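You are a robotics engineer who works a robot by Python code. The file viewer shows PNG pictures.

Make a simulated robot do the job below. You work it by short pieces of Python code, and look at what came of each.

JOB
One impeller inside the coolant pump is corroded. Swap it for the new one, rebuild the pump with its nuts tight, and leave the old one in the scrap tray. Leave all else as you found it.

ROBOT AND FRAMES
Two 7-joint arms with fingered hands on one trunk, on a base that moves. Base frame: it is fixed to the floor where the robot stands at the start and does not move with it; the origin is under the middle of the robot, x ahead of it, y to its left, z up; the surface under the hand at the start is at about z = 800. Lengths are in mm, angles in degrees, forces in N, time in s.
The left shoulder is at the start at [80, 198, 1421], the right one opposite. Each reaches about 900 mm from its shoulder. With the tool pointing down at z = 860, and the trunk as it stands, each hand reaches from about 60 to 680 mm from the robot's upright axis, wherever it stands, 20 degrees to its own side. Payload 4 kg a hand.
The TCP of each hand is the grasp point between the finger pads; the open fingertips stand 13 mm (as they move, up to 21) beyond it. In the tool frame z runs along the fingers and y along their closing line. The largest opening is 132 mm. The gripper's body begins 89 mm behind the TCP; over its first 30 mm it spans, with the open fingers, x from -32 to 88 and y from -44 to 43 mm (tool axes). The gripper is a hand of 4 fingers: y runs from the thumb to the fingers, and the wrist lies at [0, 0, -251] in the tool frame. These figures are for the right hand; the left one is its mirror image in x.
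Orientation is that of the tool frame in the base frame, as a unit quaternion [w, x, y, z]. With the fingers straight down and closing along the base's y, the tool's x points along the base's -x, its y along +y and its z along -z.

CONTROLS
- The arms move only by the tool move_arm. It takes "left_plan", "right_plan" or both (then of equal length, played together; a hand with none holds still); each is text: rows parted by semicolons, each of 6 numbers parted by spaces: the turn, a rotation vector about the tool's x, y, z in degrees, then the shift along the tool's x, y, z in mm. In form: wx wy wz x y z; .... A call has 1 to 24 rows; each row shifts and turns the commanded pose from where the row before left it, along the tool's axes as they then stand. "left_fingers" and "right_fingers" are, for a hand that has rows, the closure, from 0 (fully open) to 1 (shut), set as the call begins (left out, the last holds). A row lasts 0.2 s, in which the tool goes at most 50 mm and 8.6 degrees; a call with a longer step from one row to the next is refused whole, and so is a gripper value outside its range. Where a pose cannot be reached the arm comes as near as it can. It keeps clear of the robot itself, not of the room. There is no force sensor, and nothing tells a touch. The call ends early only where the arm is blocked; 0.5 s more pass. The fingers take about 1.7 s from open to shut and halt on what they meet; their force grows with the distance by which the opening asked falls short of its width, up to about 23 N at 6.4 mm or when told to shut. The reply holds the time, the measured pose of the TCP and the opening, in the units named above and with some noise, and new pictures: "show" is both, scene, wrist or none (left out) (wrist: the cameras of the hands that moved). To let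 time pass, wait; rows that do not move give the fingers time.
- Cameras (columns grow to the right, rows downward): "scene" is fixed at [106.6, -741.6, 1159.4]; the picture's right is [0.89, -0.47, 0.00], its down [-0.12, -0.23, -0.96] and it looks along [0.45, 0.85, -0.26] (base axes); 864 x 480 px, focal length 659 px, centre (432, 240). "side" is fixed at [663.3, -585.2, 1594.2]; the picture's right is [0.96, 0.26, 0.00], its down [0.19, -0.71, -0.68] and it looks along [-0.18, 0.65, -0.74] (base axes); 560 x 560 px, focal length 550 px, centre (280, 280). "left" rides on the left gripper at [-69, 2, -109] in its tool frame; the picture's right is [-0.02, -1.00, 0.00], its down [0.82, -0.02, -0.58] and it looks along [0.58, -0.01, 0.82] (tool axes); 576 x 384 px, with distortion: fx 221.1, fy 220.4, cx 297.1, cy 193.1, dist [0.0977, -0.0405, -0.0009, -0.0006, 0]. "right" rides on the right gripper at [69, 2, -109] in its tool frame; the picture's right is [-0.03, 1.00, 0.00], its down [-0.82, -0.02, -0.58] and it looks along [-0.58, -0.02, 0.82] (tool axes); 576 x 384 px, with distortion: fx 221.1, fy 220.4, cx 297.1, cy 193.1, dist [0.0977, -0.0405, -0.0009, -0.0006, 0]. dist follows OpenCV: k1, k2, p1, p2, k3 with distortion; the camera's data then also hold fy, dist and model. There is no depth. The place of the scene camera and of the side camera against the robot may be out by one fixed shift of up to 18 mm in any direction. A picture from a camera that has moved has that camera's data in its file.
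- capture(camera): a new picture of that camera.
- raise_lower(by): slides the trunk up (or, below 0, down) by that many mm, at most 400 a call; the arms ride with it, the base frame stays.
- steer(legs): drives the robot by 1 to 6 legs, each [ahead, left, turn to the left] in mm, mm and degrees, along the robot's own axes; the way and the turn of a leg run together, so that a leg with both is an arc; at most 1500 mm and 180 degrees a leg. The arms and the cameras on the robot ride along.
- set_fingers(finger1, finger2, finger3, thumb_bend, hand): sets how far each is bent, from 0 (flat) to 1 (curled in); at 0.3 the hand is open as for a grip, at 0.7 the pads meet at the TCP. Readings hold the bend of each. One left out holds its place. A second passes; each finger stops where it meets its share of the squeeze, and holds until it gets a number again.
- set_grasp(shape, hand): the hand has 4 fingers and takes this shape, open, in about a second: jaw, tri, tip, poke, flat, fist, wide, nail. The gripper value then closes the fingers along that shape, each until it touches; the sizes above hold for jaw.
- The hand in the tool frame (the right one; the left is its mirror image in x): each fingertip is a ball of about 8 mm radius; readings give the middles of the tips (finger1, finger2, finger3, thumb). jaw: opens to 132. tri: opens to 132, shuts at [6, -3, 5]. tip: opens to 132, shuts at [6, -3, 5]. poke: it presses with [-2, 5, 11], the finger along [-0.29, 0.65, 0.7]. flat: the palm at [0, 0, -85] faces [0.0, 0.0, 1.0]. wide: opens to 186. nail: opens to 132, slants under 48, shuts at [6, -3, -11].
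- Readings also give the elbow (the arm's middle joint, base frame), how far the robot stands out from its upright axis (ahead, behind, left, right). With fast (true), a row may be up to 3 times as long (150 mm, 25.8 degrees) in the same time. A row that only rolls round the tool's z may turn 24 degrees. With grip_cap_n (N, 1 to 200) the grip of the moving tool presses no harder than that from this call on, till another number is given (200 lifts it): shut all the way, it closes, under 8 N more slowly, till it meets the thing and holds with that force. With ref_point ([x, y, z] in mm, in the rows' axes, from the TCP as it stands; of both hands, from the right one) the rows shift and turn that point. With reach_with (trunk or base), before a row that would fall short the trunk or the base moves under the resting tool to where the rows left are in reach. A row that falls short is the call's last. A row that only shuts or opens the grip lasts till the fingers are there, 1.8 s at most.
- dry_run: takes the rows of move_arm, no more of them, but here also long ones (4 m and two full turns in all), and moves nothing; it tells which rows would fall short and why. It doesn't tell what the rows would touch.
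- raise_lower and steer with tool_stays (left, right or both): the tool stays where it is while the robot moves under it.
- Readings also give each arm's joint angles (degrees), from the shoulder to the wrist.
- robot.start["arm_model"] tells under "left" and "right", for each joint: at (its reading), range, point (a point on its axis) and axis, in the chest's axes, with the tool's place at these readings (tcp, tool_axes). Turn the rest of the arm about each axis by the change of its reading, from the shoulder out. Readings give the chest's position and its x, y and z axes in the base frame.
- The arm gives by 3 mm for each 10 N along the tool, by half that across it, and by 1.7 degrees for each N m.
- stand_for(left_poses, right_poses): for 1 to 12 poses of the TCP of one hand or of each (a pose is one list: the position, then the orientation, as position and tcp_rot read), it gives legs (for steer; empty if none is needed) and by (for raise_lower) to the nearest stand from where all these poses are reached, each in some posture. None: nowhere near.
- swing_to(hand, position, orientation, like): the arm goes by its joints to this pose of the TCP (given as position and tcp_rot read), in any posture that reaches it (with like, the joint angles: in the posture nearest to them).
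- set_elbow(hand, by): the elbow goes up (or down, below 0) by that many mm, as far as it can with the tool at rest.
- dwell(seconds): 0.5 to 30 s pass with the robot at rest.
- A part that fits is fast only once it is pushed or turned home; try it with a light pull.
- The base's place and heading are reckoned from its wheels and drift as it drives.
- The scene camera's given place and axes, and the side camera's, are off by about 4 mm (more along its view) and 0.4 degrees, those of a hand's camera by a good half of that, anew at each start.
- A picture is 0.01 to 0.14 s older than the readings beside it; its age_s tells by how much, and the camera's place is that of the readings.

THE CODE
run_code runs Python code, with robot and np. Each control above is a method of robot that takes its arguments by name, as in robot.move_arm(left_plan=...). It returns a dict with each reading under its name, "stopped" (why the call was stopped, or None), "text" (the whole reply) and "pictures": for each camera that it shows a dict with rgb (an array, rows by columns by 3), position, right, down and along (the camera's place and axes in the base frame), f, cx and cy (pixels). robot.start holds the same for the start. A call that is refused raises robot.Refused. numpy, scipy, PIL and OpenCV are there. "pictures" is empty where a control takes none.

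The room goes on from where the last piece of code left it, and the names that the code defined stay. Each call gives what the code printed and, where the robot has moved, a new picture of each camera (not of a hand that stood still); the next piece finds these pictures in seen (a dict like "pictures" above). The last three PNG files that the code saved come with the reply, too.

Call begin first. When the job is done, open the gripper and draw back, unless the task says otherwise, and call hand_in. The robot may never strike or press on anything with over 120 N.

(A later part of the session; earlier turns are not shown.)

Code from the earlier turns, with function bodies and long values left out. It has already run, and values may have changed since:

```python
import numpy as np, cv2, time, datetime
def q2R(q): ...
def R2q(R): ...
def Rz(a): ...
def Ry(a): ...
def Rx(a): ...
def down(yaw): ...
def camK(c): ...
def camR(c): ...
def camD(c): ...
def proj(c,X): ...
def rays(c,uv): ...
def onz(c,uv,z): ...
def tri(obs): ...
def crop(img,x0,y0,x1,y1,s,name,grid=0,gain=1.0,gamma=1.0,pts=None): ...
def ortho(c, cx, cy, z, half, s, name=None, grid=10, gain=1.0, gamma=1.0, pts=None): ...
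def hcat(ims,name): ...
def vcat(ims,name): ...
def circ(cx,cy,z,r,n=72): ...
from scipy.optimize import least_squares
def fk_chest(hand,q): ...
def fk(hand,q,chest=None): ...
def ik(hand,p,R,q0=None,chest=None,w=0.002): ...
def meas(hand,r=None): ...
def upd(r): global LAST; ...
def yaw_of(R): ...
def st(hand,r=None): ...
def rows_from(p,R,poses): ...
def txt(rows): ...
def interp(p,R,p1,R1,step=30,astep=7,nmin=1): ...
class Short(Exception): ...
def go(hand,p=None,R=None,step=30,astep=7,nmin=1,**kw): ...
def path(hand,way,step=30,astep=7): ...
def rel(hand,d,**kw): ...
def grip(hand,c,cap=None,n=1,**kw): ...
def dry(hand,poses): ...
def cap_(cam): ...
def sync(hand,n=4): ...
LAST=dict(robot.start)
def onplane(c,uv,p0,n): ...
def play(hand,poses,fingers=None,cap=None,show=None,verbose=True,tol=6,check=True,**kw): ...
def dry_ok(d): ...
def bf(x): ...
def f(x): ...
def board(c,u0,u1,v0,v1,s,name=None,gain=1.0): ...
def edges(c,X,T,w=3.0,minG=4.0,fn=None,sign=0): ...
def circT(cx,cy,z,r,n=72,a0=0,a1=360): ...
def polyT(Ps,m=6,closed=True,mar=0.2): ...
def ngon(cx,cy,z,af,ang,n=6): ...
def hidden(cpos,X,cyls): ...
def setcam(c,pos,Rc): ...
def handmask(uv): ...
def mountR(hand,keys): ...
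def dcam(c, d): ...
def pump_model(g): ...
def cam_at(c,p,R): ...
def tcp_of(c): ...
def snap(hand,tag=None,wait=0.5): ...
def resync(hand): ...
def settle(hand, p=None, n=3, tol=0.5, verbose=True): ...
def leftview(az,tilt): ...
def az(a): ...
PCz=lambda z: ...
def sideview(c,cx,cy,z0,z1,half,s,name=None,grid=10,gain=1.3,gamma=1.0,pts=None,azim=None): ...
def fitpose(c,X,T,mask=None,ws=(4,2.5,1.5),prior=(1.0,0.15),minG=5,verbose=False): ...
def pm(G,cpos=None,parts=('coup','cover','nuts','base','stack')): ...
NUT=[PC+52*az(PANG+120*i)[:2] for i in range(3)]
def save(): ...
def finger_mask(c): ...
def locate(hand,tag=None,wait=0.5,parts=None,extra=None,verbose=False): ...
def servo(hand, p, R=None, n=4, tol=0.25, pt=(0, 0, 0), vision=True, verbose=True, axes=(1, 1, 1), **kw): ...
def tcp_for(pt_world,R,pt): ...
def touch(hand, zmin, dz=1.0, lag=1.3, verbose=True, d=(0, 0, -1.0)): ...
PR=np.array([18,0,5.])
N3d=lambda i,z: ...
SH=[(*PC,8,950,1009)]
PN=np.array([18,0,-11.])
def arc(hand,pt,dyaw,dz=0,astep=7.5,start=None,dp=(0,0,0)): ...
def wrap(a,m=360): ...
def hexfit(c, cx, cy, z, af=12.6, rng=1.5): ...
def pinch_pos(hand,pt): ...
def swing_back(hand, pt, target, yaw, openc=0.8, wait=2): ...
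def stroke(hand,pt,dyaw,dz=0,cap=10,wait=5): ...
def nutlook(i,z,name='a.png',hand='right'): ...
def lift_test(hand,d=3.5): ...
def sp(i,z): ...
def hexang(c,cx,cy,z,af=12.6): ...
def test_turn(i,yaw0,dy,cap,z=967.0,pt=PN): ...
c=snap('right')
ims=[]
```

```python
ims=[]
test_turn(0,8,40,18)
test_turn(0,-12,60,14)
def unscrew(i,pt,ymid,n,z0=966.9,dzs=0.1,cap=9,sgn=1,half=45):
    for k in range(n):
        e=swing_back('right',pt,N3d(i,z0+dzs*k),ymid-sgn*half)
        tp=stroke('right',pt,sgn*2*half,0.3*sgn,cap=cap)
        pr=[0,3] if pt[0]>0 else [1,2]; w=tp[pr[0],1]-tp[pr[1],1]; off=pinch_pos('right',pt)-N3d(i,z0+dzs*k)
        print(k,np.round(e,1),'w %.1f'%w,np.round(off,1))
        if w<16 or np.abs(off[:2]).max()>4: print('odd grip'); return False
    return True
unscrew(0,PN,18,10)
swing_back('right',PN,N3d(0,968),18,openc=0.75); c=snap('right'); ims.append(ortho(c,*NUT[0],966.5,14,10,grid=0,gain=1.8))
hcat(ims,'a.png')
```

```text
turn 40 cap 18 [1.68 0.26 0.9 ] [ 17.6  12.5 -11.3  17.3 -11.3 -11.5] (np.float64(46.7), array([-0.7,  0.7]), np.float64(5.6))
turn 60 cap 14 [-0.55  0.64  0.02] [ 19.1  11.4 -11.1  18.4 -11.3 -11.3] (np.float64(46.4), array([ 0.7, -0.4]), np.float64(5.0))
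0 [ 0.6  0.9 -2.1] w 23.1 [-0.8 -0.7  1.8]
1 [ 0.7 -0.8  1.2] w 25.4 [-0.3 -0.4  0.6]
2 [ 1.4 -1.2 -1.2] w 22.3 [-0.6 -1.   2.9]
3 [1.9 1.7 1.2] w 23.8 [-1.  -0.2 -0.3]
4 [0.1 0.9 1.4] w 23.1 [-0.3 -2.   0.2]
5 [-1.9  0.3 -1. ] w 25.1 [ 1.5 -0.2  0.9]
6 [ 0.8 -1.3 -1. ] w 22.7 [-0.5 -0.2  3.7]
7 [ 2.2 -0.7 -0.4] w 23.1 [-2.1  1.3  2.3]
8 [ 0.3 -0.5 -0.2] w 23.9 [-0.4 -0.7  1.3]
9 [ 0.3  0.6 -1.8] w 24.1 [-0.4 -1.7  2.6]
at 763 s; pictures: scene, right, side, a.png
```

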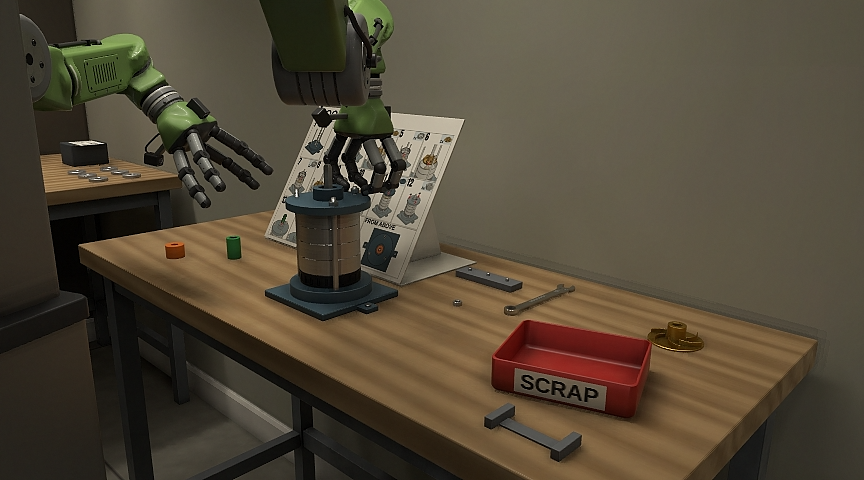

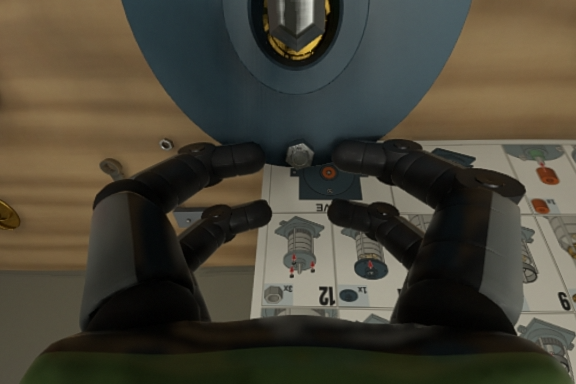

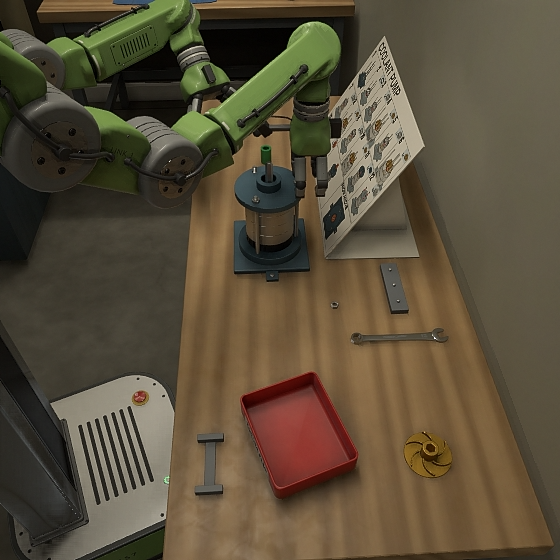

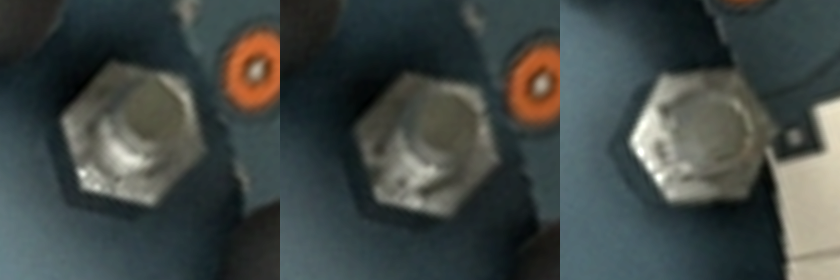

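```python
unscrew(0,PN,18,10,z0=967.5,dzs=0.1)
swing_back('right',PN,N3d(0,969.5),3,openc=0.8); c=snap('right'); print(hexang(c,*NUT[0],968.8))
hcat([ortho(c,*NUT[0],968.8,14,14,grid=0,gain=1.8)],'a.png')
```

```text
0 [ 1.  -0.2  0.1] w 22.9 [-0.9 -2.3  2.1]
1 [ 0.8 -0.5  0.3] w 22.8 [-0.7  0.6  0.9]
2 [-1.4 -0.5  1.5] w 23.8 [-0.5  0.1  0.3]
3 [-0.7 -3.1  0.6] w 23.7 [-2.6  2.2 -1.8]
4 [ 0.2 -2.6 -0.2] w 25.4 [0.9 1.4 0.6]
5 [0.6 0.7 0.5] w 23.3 [-0.8 -1.   0.4]
6 [-1.6 -0.4  0. ] w 23.9 [-0.5  1.1  0.3]
7 [ 0.8 -0.   0.1] w 23.2 [-1.6 -1.8 -1.7]
8 [ 1.  -0.3 -0. ] w 23.8 [-1.5 -0.2  1. ]
9 [0.8 0.2 0.3] w 25.2 [-0.2 -0.4 -0.4]
(np.float64(3.6), array([ 0.3, -0.4]), np.float64(4.2))
at 862 s; pictures: scene, right, side, a.png
```

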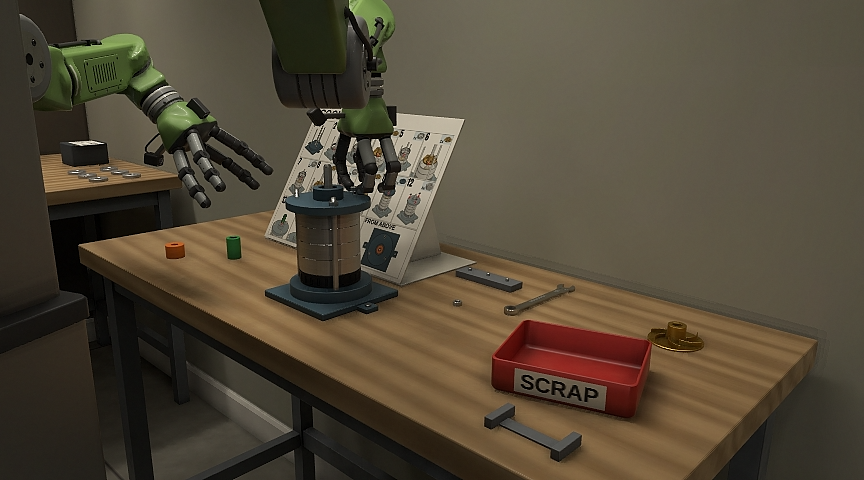

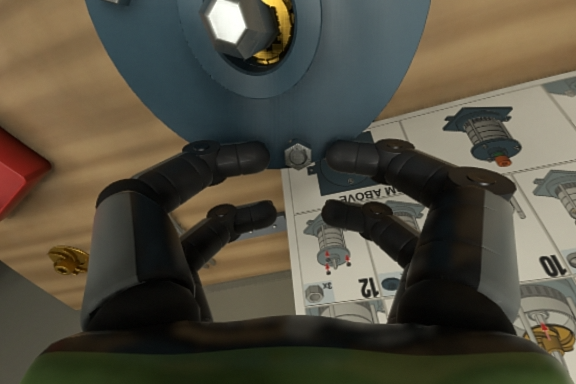

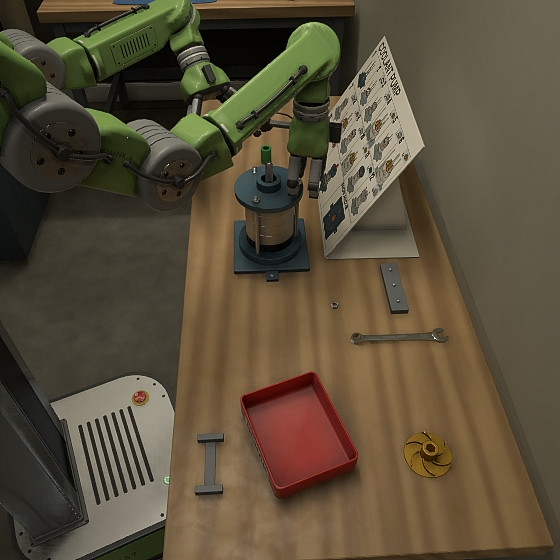

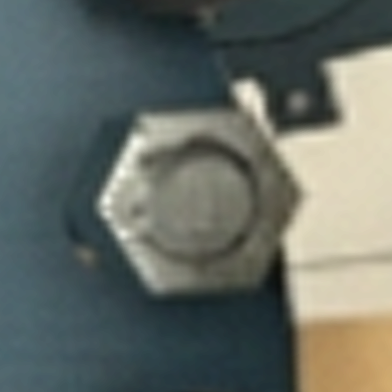

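```python
c=servo('right',N3d(0,969.8),3,pt=PN,tol=0.45,extra=SH)
r=grip('right',1.0,cap=6,n=8); print(r['right_fingertips'])
c0=snap('right')
print(lift_test('right',4))
c1=snap('right')
hcat([crop(c,255,115,345,195,7,None,gain=2) for c in (c0,c1)],'a.png')
```

```text
servo 0 [-1.53 -1.01  1.25] [-0.12 -0.05 -0.07]
  servo 1 [-0.65 -0.23  0.87] [-0.15 -0.01 -0.06]
  servo 2 [ 0.14 -0.27 -0.67] [-0.03  0.09 -0.07]
right t=867.4 p [501.6 198.7 959.5] yaw 3.1 z-ax [-0.002, 0.002, -1.0] err [-0.97  0.37  0.03] [0.11 0.12 0.09] open 3.3 q [-20, 21, 17, 69, 129, 136, 95] 
[[18.0, 13.1, -12.0], [-18.0, 7.5, -11.2], [-17.9, -4.6, -10.5], [18.6, -11.1, -10.4]]
(np.float64(3.6000000000000227), array([0.4, 0. , 0. , 0. ]))
at 869 s; pictures: scene, right, side, a.png
```

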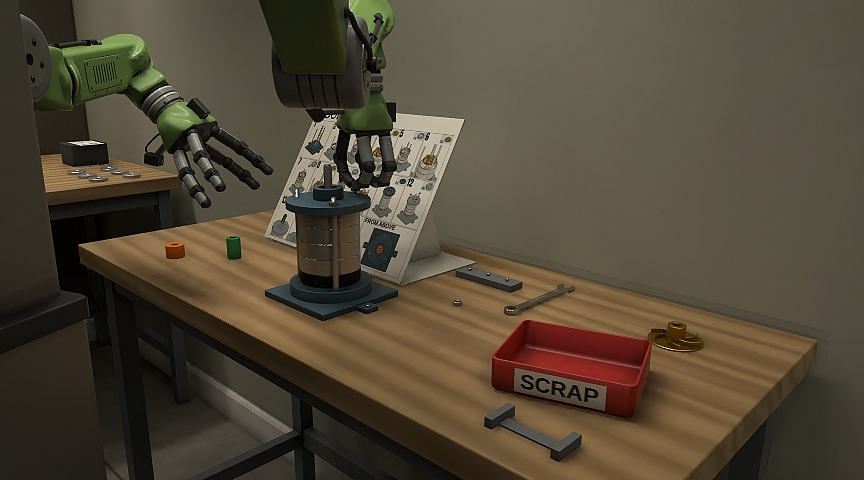

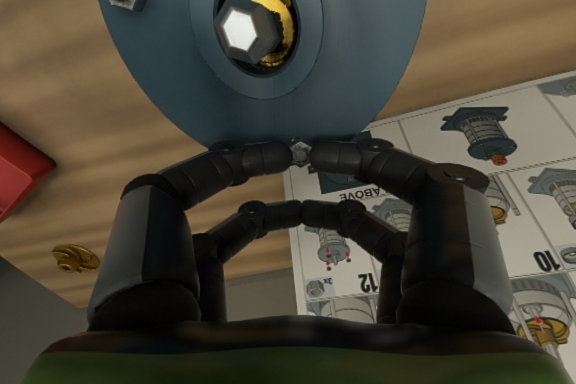

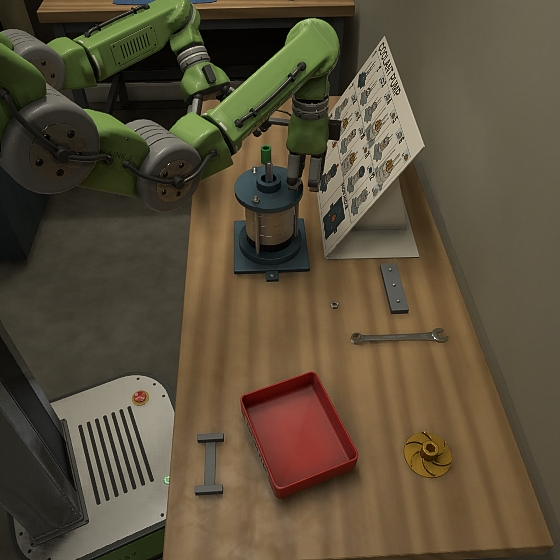

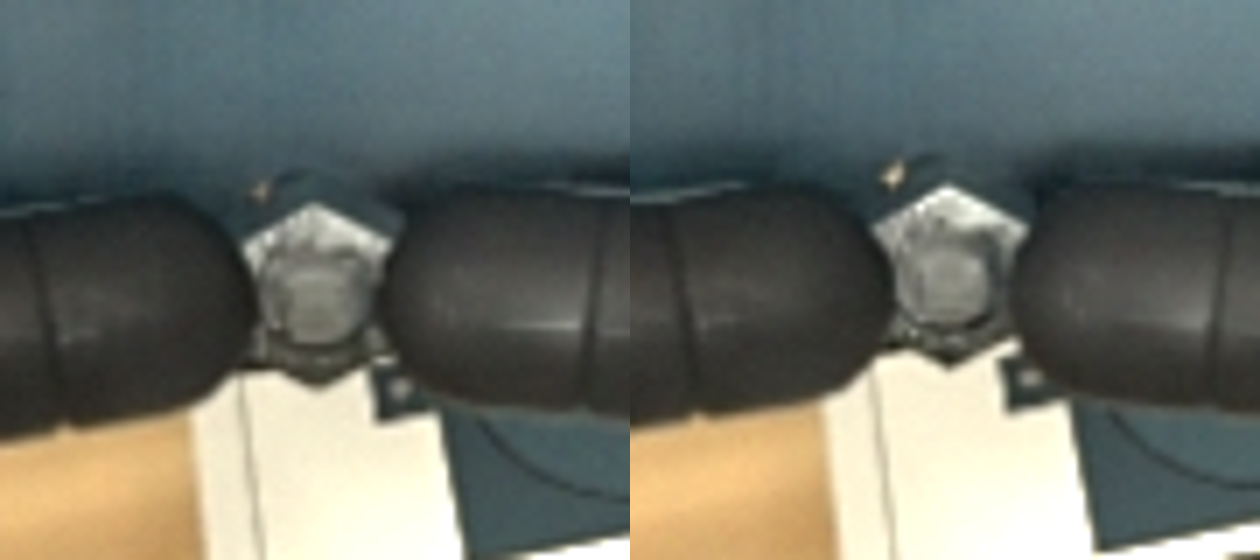

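```python
unscrew(0,PN,18,5,z0=968,dzs=0)
swing_back('right',PN,N3d(0,968.5),3,openc=0.8); c=snap('right'); print(hexang(c,*NUT[0],968.8))
c=servo('right',N3d(0,968.5),3,pt=PN,tol=0.45,extra=SH)
r=grip('right',1.0,cap=7,n=8); print(r['right_fingertips'])
c0=snap('right')
print(lift_test('right',3))
c1=snap('right')
hcat([crop(c,255,115,345,195,5.5,None,gain=2) for c in (c,c0,c1)],'a.png')
```

```text
0 [0.3 0.1 0.8] w 24.9 [-1.4 -0.  -0.4]
1 [0.3 0.9 0.5] w 23.4 [ 0.1  0.6 -1.1]
2 [-1.7 -0.8 -1.3] w 23.7 [-0.7  0.5  0.7]
3 [-0.2 -0.3 -0.7] w 23.6 [-1.4 -1.2  0.1]
4 [1.7 0.4 0.8] w 22.3 [-1.7 -4.3 -0.1]
odd grip
(np.float64(37.9), array([ 1.4, -0.6]), np.float64(4.3))
  servo 0 [-0.52 -0.65  1.24] [ 0.09 -0.05 -0.55]
  servo 1 [ 0.19 -0.34 -0.47] [-0.02 -0.01  0.16]
right t=923.9 p [502.1 197.4 957.1] yaw 2.7 z-ax [0.002, 0.0, -1.0] err [-0.42 -0.99 -0.87] [ 0.   -0.11 -0.25] open 5.4 q [-20, 21, 17, 69, 129, 136, 96] 
[[17.6, 13.5, -11.0], [-17.5, 6.5, -11.5], [-17.9, -6.2, -11.3], [18.7, -11.7, -11.5]]
(np.float64(5.100000000000023), array([ 0. ,  0. , -0.1,  0. ]))
at 926 s; pictures: scene, side, a.png
```

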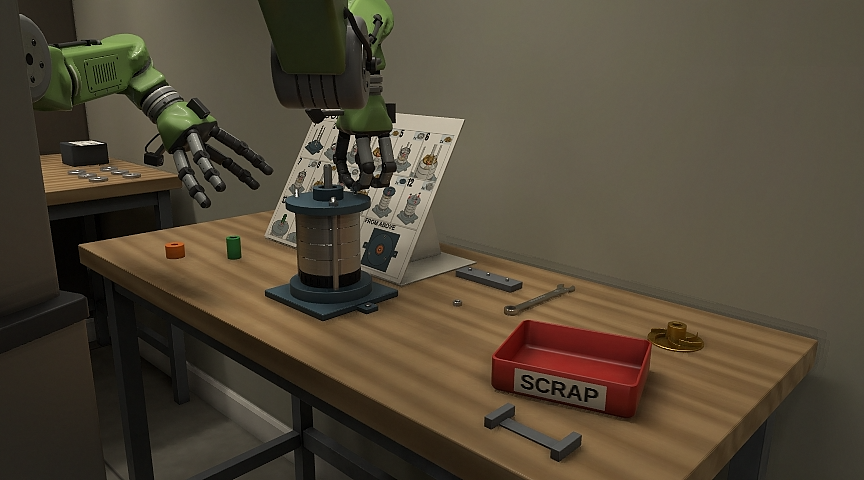

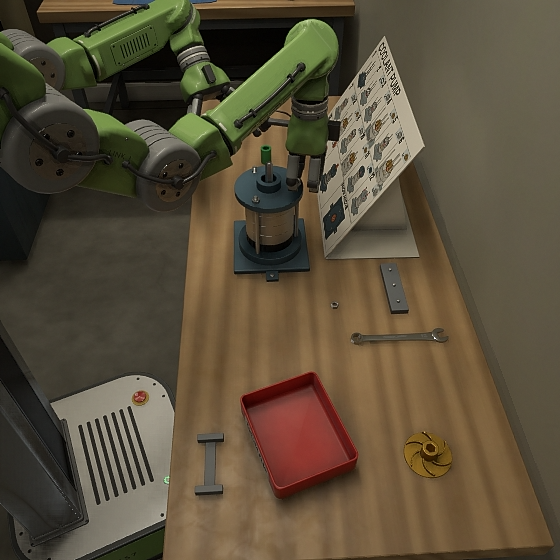

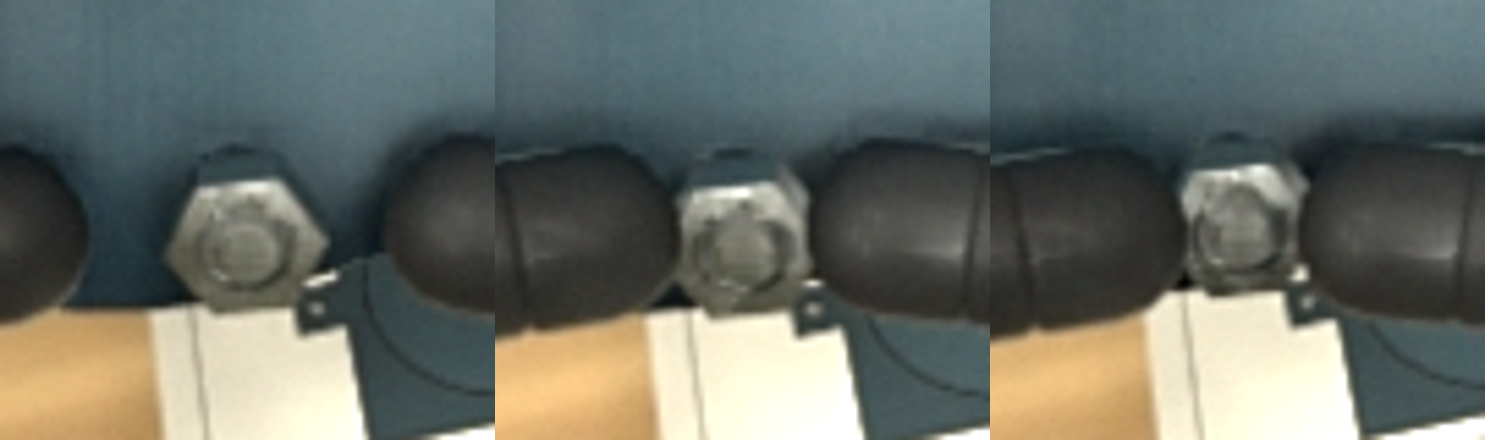

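```python
swing_back('right',PN,N3d(0,968),-22,openc=0.8); c=snap('right'); print(hexang(c,*NUT[0],968.8))
c=servo('right',N3d(0,967.6),-22,pt=PN,tol=0.45,extra=SH)
tp=stroke('right',PN,45,0.3,cap=9,wait=7); print(tp)
c0=snap('right'); z0=meas('right')[0][2]
play('right',arc('right',PN,30,4.5,astep=4))
c1=snap('right'); print(meas('right')[0][2]-z0, LAST['right_fingertips'])
hcat([crop(c,255,115,345,195,5.5,None,gain=2) for c in (c,c0,c1)],'a.png')
```

```text
(np.float64(38.5), array([-0.5, -0.6]), np.float64(3.7))
  servo 0 [-1.24 -0.52 -0.89] [-0.36  0.15  0.58]
  servo 1 [ 0.28 -0.65  0.18] [-0.23  0.23  0.09]
  servo 2 [-0.04  0.41  0.1 ] [-0.2   0.26  0.03]
[[ 17.8  11.  -10.8]
 [-17.4   6.2 -12.3]
 [-18.6  -6.3 -12. ]
 [ 18.5 -11.  -11.1]]
right t=938.8 p [494.9 209.8 960.4] yaw 53.1 z-ax [-0.004, -0.006, -1.0] err [-0.71 -1.27 -0.9 ] [-0.36  0.21  0.08] open 3.3 q [-21, 21, 21, 63, 130, 134, 48] 
4.199999999999932 [[17.9, 13.2, -10.4], [-17.4, 6.2, -12.3], [-18.6, -6.3, -12.0], [19.4, -11.6, -10.9]]
at 939 s; pictures: scene, right, side, a.png
```

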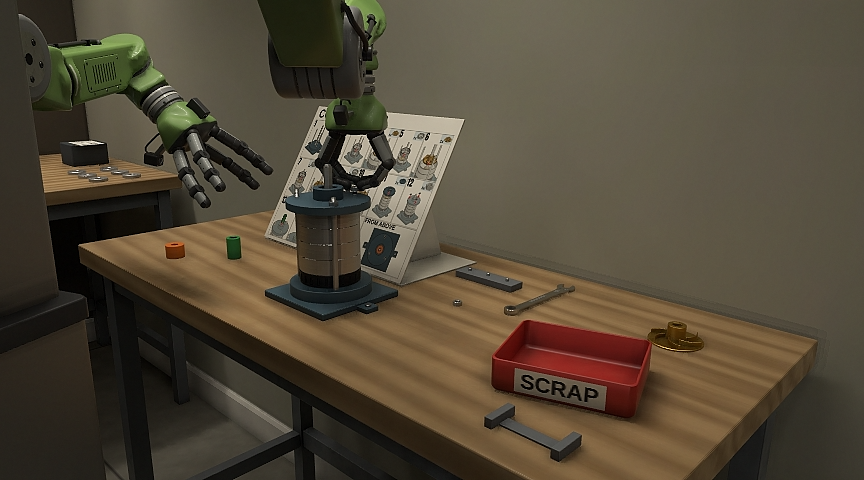

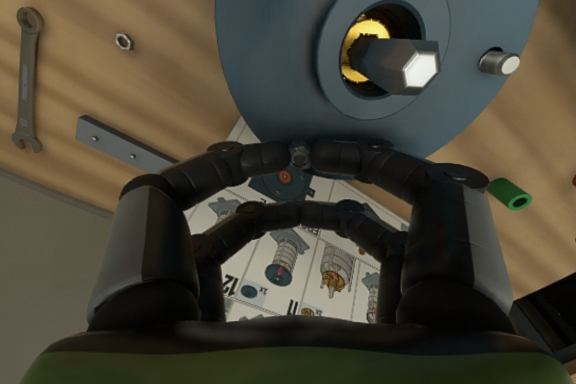

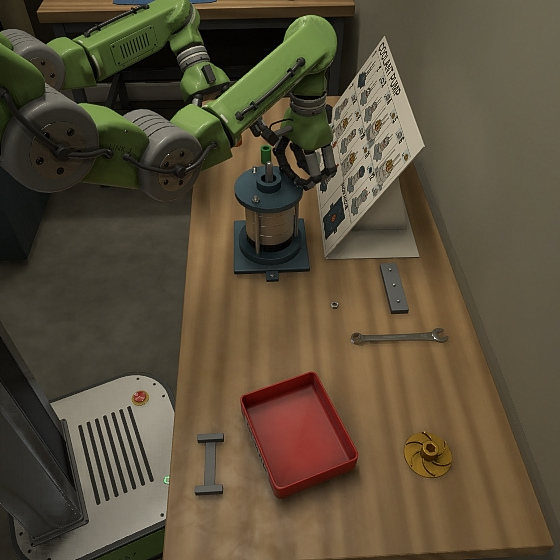

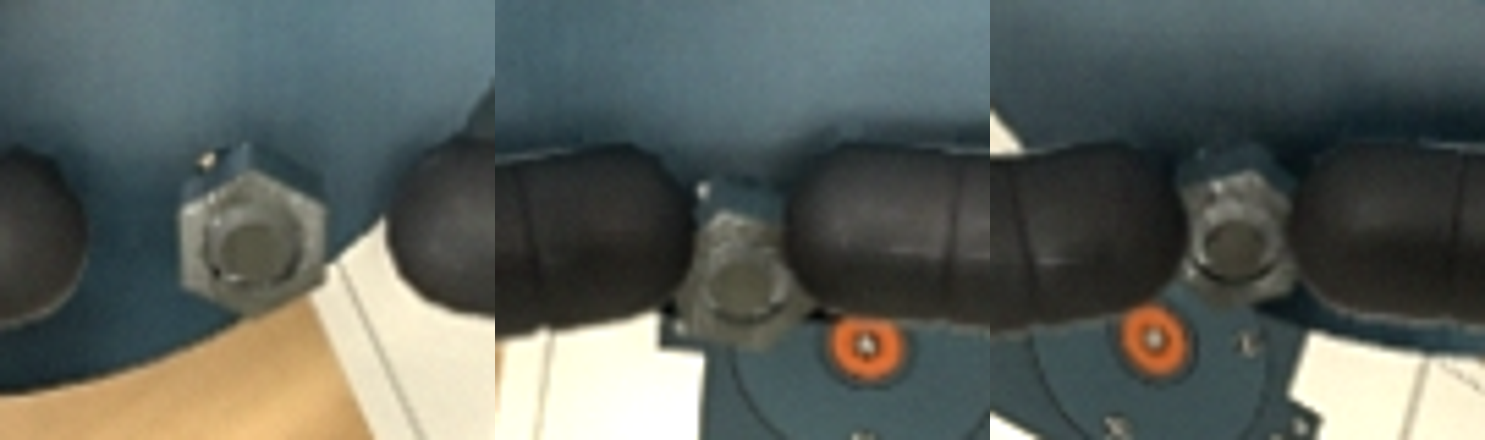

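```python
swing_back('right',PN,N3d(0,972),18,openc=0.75); c=snap('right'); print(hexang(c,*NUT[0],968.8))
grip('right',0.5,n=2)
rel('right',[0,0,60],step=20)
go('right',tcp_for(N3d(0,1025)-40*az(108),108,PN),108)
go('right',tcp_for(N3d(0,975)-75*az(108),108,PN),108,step=15)
c1=locate('right',extra=SH,verbose=True,parts=['cover','base','stack'])
hcat([ortho(c,*NUT[0],968.8,14,14,grid=0,gain=1.8),sideview(c1,*NUT[0],945,985,20,16,None,gain=2,grid=5)],'a.png')
```

```text
(np.float64(38.4), array([0.8, 0.7]), np.float64(5.4))
right t=945.4 p [501.7 203.7 966.3] yaw 18.4 z-ax [-0.011, 0.008, -1.0] err [-0.15  1.03  5.3 ] [0.48 0.66 0.42] open 65.9 q [-20, 22, 18, 67, 130, 136, 80] 
right t=946.5 p [ 503.   202.  1021.5] yaw 18.2 z-ax [-0.002, -0.002, -1.0] err [ 1.15 -0.67  0.5 ] [-0.13  0.1   0.19] open 66.1 q [-20, 20, 29, 65, 117, 152, 68] 
right t=949.6 p [ 493.9  176.1 1014.8] yaw 108.6 z-ax [-0.007, -0.003, -1.0] err [ 2.37 -0.09  0.8 ] [-0.14  0.39  0.55] open 66.1 q [-19, 6, 50, 56, 122, 145, -18] 
right t=951.0 p [503.7 142.3 968. ] yaw 108.3 z-ax [-0.008, -0.001, -1.0] err [ 1.35 -0.6   4.  ] [-0.08  0.48  0.3 ] open 66.0 q [-16, 2, 44, 62, 128, 137, -15] 
fitpose [-0.6  -0.13  0.46  0.04  0.23  0.21] n 98 med 0.25
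at 952 s; pictures: scene, right, side, a.png
```

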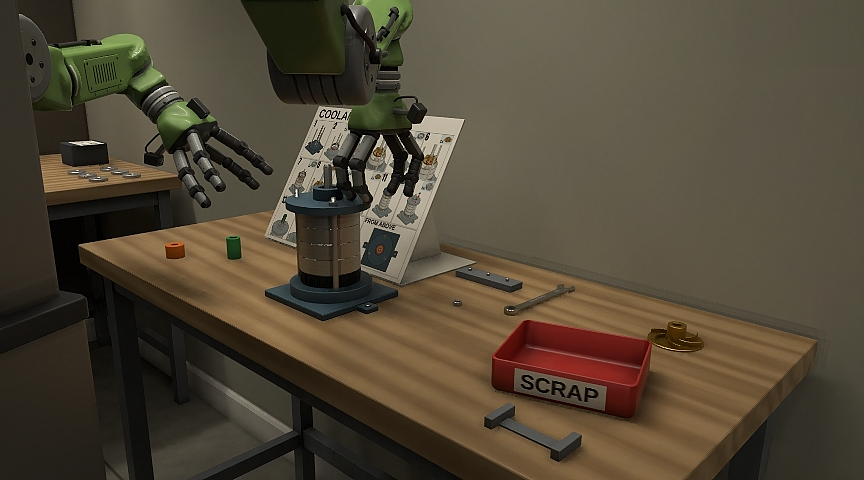

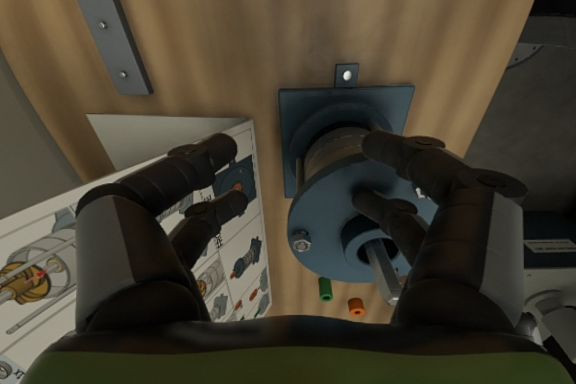

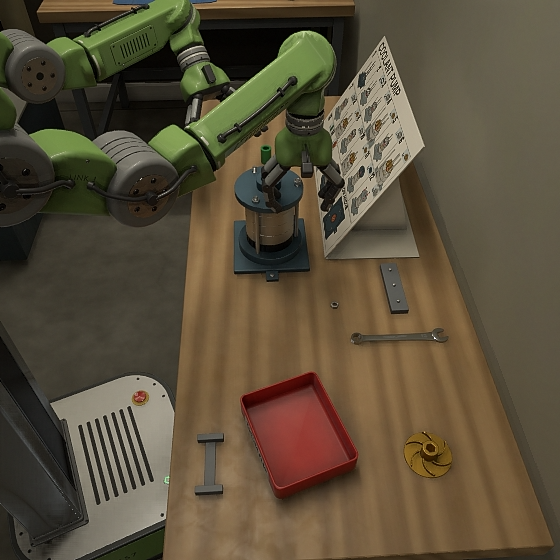

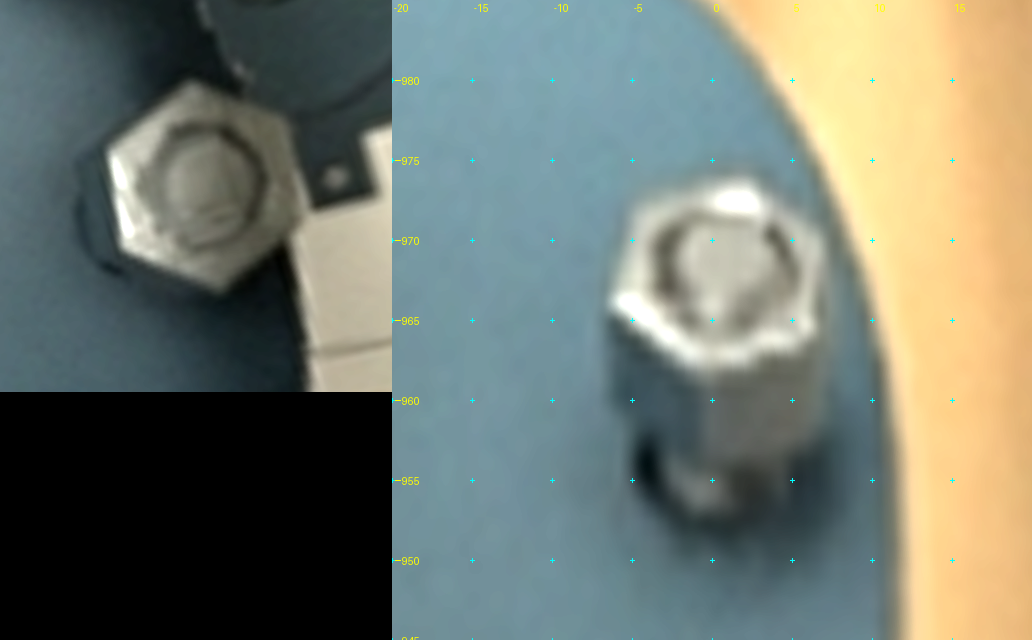

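```python
rel('right',[0,0,50],step=20)
go('right',tcp_for(N3d(0,1025),18,PN),18); grip('right',0.8,n=2)
go('right',tcp_for(N3d(0,975),-22,PN),-22,step=10)
def test_turn(i,yaw0,dy,cap,z=967.0,pt=PN,zn=963.4,dz=0):
    e=swing_back('right',pt,N3d(i,z+1),yaw0)
    servo('right',N3d(i,z),yaw0,pt=pt,tol=0.5,extra=SH,verbose=False,parts=['cover','base','stack'])
    tp=stroke('right',pt,dy,dz,cap=cap,wait=9); c1=snap('right'); off=pinch_pos('right',pt)-N3d(i,z)
    grip('right',0.8,n=3,verbose=False)
    c=snap('right'); h=hexang(c,*NUT[i],zn); print('turn',dy,'cap',cap,np.round(off,1),tp[[0,3] if pt[0]>0 else [1,2]].ravel(),h)
    v0=115 if pt[0]>0 else 175
    ims.append(vcat([crop(c1,260,v0+5,340,v0+75,3.5,None,gain=2),ortho(c,*NUT[i],zn,14,10,grid=0,gain=1.8)],None)); return h[0]
ims=[]
test_turn(0,-22,25,20,z=967.3,zn=968.3)
hcat(ims,'a.png')
```

```text
right t=952.6 p [ 502.8  143.  1015. ] yaw 108.5 z-ax [-0.005, -0.004, -1.0] err [0.45 0.1  1.  ] [-0.21  0.29  0.48] open 66.0 q [-16, 0, 54, 59, 120, 148, -22] 
right t=955.6 p [ 500.8  203.2 1016.7] yaw 18.2 z-ax [-0.003, -0.007, -1.0] err [-1.05  0.53  2.7 ] [-0.38  0.17  0.19] open 66.0 q [-20, 21, 25, 67, 117, 152, 68] 
right t=957.3 p [ 500.9  202.7 1016.6] yaw 18.4 z-ax [-0.003, -0.005, -1.0] err [-0.95  0.03  2.6 ] [-0.26  0.19  0.42] open 25.8 q [-20, 21, 25, 67, 117, 151, 68] 
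right t=958.9 p [501.5 188.5 965.6] yaw -22.0 z-ax [-0.005, -0.005, -1.0] err [ 0.08 -1.87  1.6 ] [-0.29  0.29 -0.01] open 25.6 q [-19, 23, 12, 75, 125, 142, 116] 
right t=968.4 p [496.6 198.5 954.4] yaw 3.3 z-ax [-0.002, -0.004, -1.0] err [-6.92 -1.21 -0.97] [-0.23  0.11  0.32] open 2.1 q [-20, 24, 11, 71, 129, 136, 95] 
time: 968.4
left_position: [319.2, 283.5, 974.0]
left_tcp_rot: [0.136, 0.863, -0.331, 0.358]
left_opening: 131.2
left_shape: jaw
left_bend: [0.3, 0.29, 0.3, 0.3]
left_fingertips: [[-18.3, 74.0, 5.7], [18.7, 73.6, 7.0], [17.6, -74.2, 6.8], [-18.4, -73.9, 4.6]]
left_joint angles: [19.8, -21.4, 60.1, 57.0, 90.4, -127.4, -138.8]
left_elbow: [30.2, 137.1, 1158.1]
right_position: [496.6, 198.5, 954.4]
right_tcp_rot: [-0.001, -0.029, 1.0, -0.002]
right_opening: 2.1
right_shape: nail
right_bend: [0.74, 0.76, 0.76, 0.58]
right_fingertips: [[17.9, 9.1, -11.5], [-17.9, 4.5, -11.6], [-18.1, -4.4, -13.7], [18.6, -11.2, -11.6]]
right_joint angles: [-20.0, 23.9, 11.4, 71.3, 128.9, 136.1, 95.2]
right_elbow: [345.2, -62.3, 1154.9]
right joints allow a turn about the tool's z of: [80.0, -280.0]
trunk travel left (down, up): [-831.0, 9.0]
robot x, y, heading: [60.5, -133.6, 39.5]
stands out: [606.0, 275.0, 385.0, 281.0]
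chest position: [57.9, -127.2, 1424.2]
chest axes: [[0.7696, 0.6385, -0.0004], [-0.6385, 0.7696, -0.0024], [-0.0012, 0.0022, 1.0]]
Traceback (most recent call last):
  File "code57", line 14, in <module>
    test_turn(0,-22,25,20,z=967.3,zn=968.3)
    ~~~~~~~~~^^^^^^^^^^^^^^^^^^^^^^^^^^^^^^
  File "code57", line 8, in test_turn
    tp=stroke('right',pt,dy,dz,cap=cap,wait=9); c1=snap('right'); off=pinch_pos('right',pt)-N3d(i,z)
Short: None
at 968 s; pictures: scene, right, side
```

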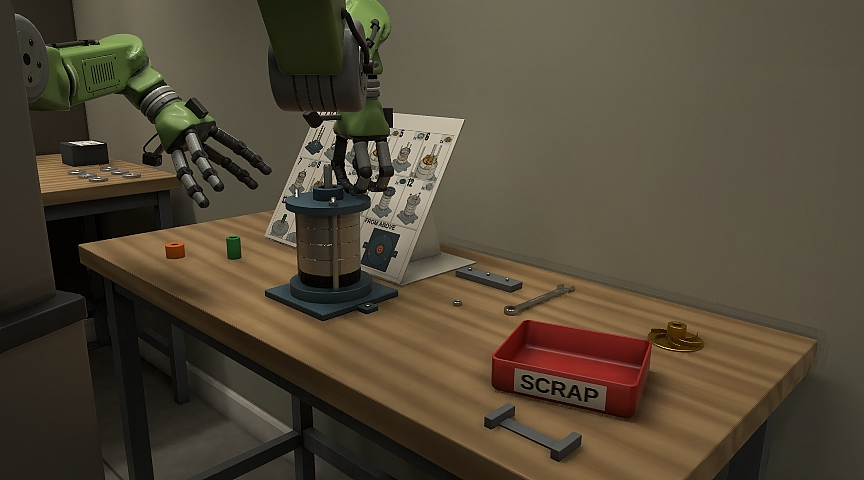

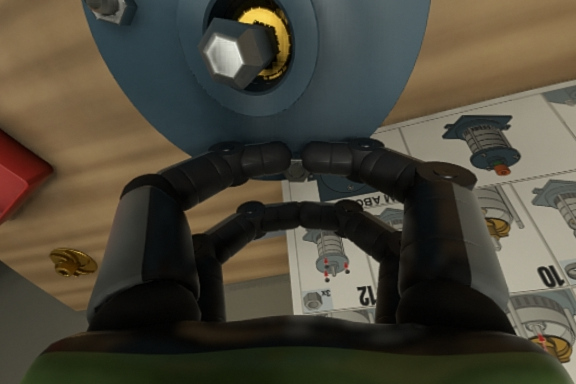

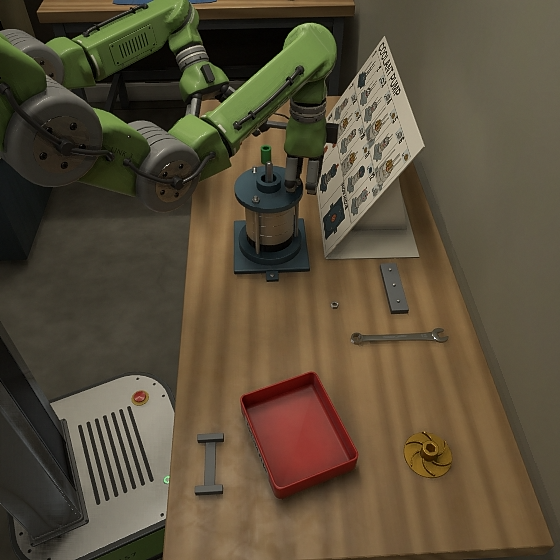

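```python
try: grip('right',0.8,n=4)
except Short: pass
e=swing_back('right',PN,N3d(0,970),18,openc=0.8); c=locate('right',extra=SH,parts=['cover','base','stack']); print(hexang(c,*NUT[0],968.3))
ortho(c,*NUT[0],968.3,14,20,'a.png',grid=0,gain=1.8)
```

```text
right t=970.7 p [503.7 199.  954.4] yaw 3.1 z-ax [-0.002, -0.006, -1.0] err [ 0.18 -0.71 -0.97] [-0.35  0.11  0.09] open 23.9 q [-20, 24, 11, 71, 129, 136, 95] 
(np.float64(31.8), array([1. , 0.4]), np.float64(5.9))
at 974 s; pictures: scene, right, side, a.png
```

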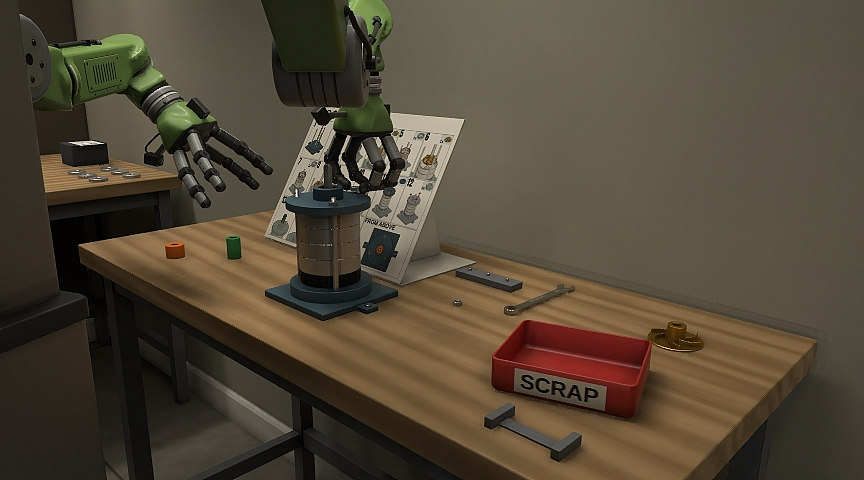

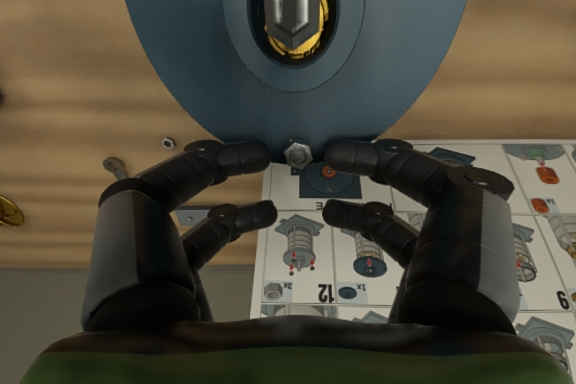

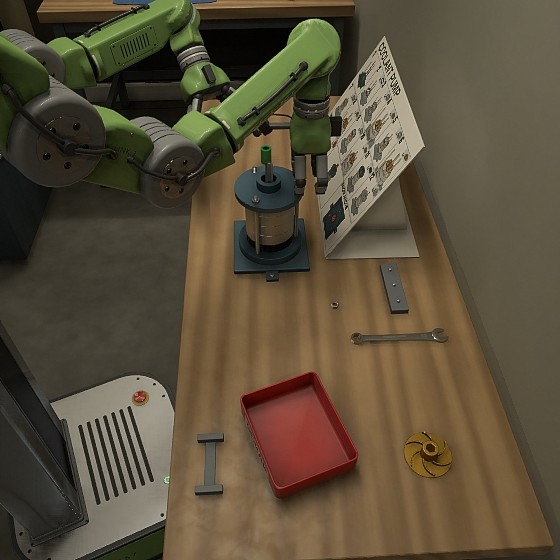

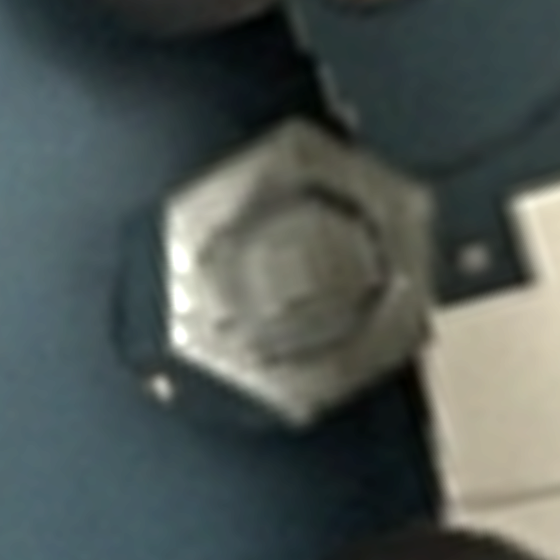

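```python
NP=['cover','base','stack']
rel('right',[0,0,45],step=15); upd(robot.set_grasp(shape='jaw',hand='right')); grip('right',0.8,n=3)
go('right',tcp_for(N3d(0,985),32,PR),32,step=10)
go('right',tcp_for(N3d(0,970),32,PR),32,step=5)
c=servo('right',N3d(0,967),32,pt=PR,tol=0.4,extra=SH,parts=NP)
r=grip('right',1.0,cap=9,n=8); print(r['right_fingertips'])
c0=snap('right'); z0=meas('right')[0][2]
play('right',arc('right',PR,12,3.5,astep=3))
c1=snap('right'); print(meas('right')[0][2]-z0, LAST['right_fingertips'])
hcat([crop(c,255,105,345,185,5.5,None,gain=2) for c in (c,c0,c1)],'a.png')
```

```text
right t=974.6 p [ 504.1  201.8 1003.4] yaw 17.9 z-ax [-0.003, -0.007, -1.0] err [ 2.25 -0.87 -0.6 ] [-0.38  0.17 -0.05] open 26.3 q [-20, 23, 21, 69, 119, 149, 71] 
right t=978.2 p [ 503.9  202.2 1003.6] yaw 17.9 z-ax [-0.001, -0.008, -1.0] err [ 2.05 -0.47 -0.4 ] [-0.47  0.04 -0.05] open 25.8 q [-20, 23, 21, 69, 119, 149, 71] 
right t=979.0 p [502.7 207.9 990.5] yaw 32.3 z-ax [0.001, -0.004, -1.0] err [2.7  1.25 0.5 ] [-0.22 -0.06  0.27] open 25.9 q [-20, 23, 19, 68, 123, 143, 61] 
right t=980.1 p [500.7 206.8 975.8] yaw 32.2 z-ax [0.001, -0.004, -1.0] err [0.7  0.15 0.8 ] [-0.22 -0.06  0.16] open 25.9 q [-20, 24, 17, 68, 126, 140, 64] 
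  servo 0 [-2.16 -0.97 -3.59] [ 0.24  0.17 -0.15]
  servo 1 [-0.25 -0.05 -0.35] [ 0.15  0.02 -0.15]
right t=983.7 p [500.6 204.6 970.7] yaw 32.2 z-ax [-0.0, -0.006, -1.0] err [ 0.35 -2.1  -1.65] [-0.36  0.02  0.16] open 5.8 q [-20, 23, 17, 68, 127, 139, 65] 
[[17.9, 14.2, 4.3], [-17.6, 5.9, 4.9], [-18.1, -4.2, 4.2], [18.3, -10.5, 5.0]]
right t=985.4 p [496.7 208.2 974.9] yaw 44.0 z-ax [-0.002, -0.005, -1.0] err [-1.24 -1.47 -0.95] [-0.3   0.13  0.05] open 5.7 q [-21, 23, 18, 67, 126, 139, 53] 
4.099999999999909 [[17.9, 14.2, 4.3], [-17.6, 5.9, 4.9], [-18.1, -4.2, 4.2], [18.3, -10.5, 5.0]]
at 986 s; pictures: scene, right, side, a.png
```

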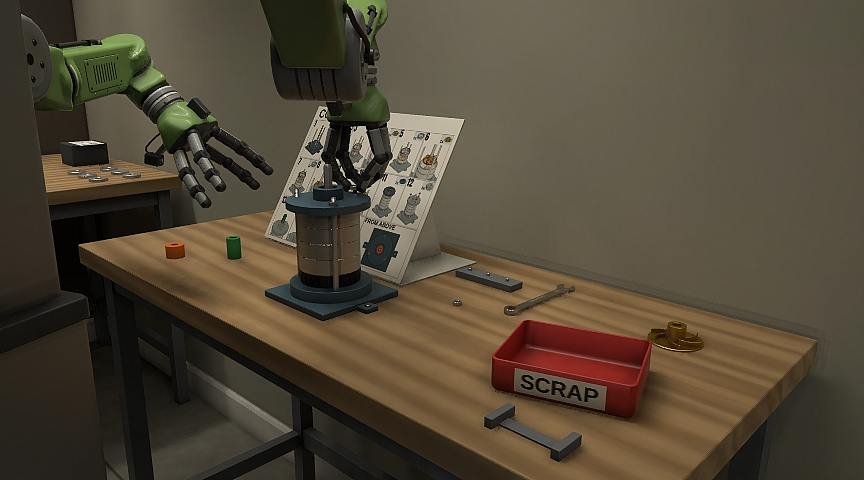

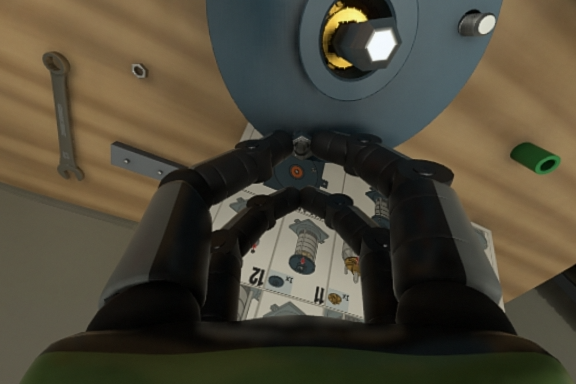

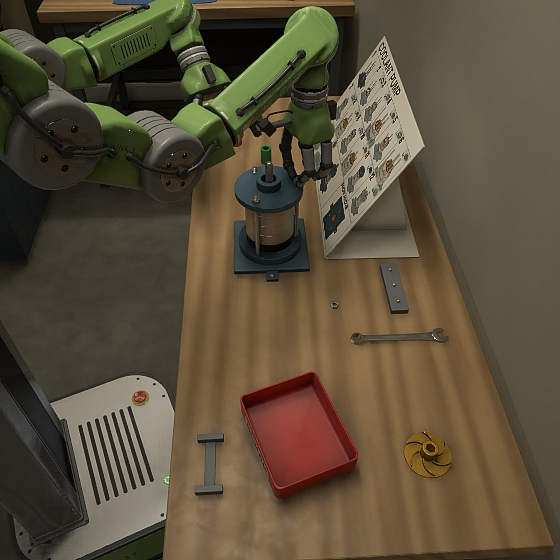

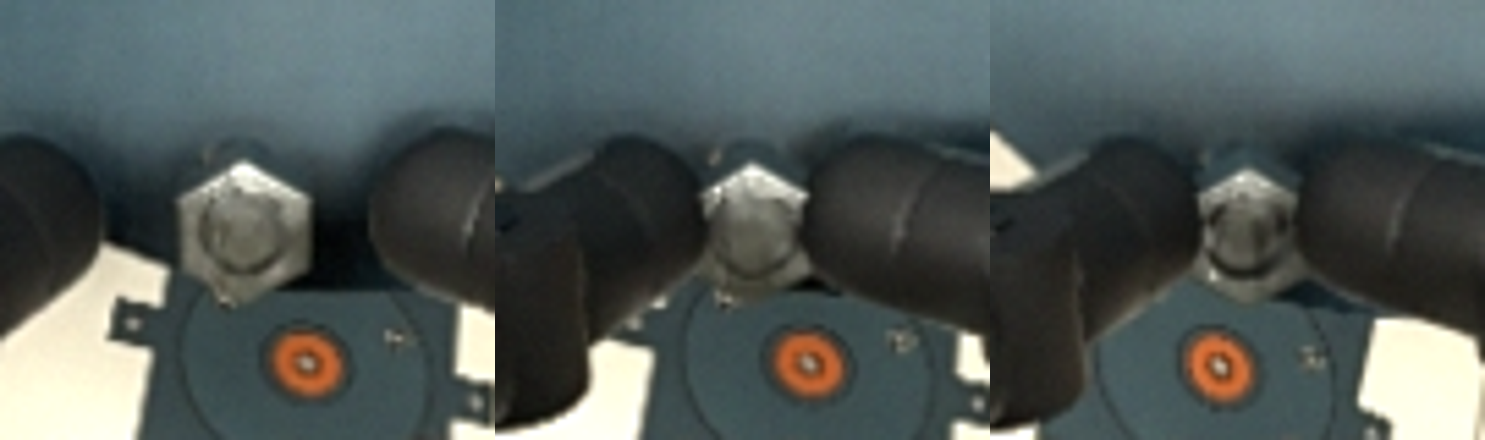

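```python
rel('right',[0,0,12],step=2)
c1=snap('right'); print(LAST['right_fingertips'])
crop(c1,255,105,345,185,7,'a.png',gain=2)
```

```text
right t=987.3 p [495.4 208.6 987.9] yaw 44.0 z-ax [-0.002, -0.005, -1.0] err [-2.54 -1.07  0.05] [-0.3   0.13  0.05] open 5.2 q [-21, 22, 20, 67, 124, 142, 51] 
[[17.9, 14.2, 4.3], [-17.6, 5.9, 4.9], [-18.1, -4.2, 4.2], [18.3, -10.5, 5.0]]
at 988 s; pictures: scene, right, side, a.png
```

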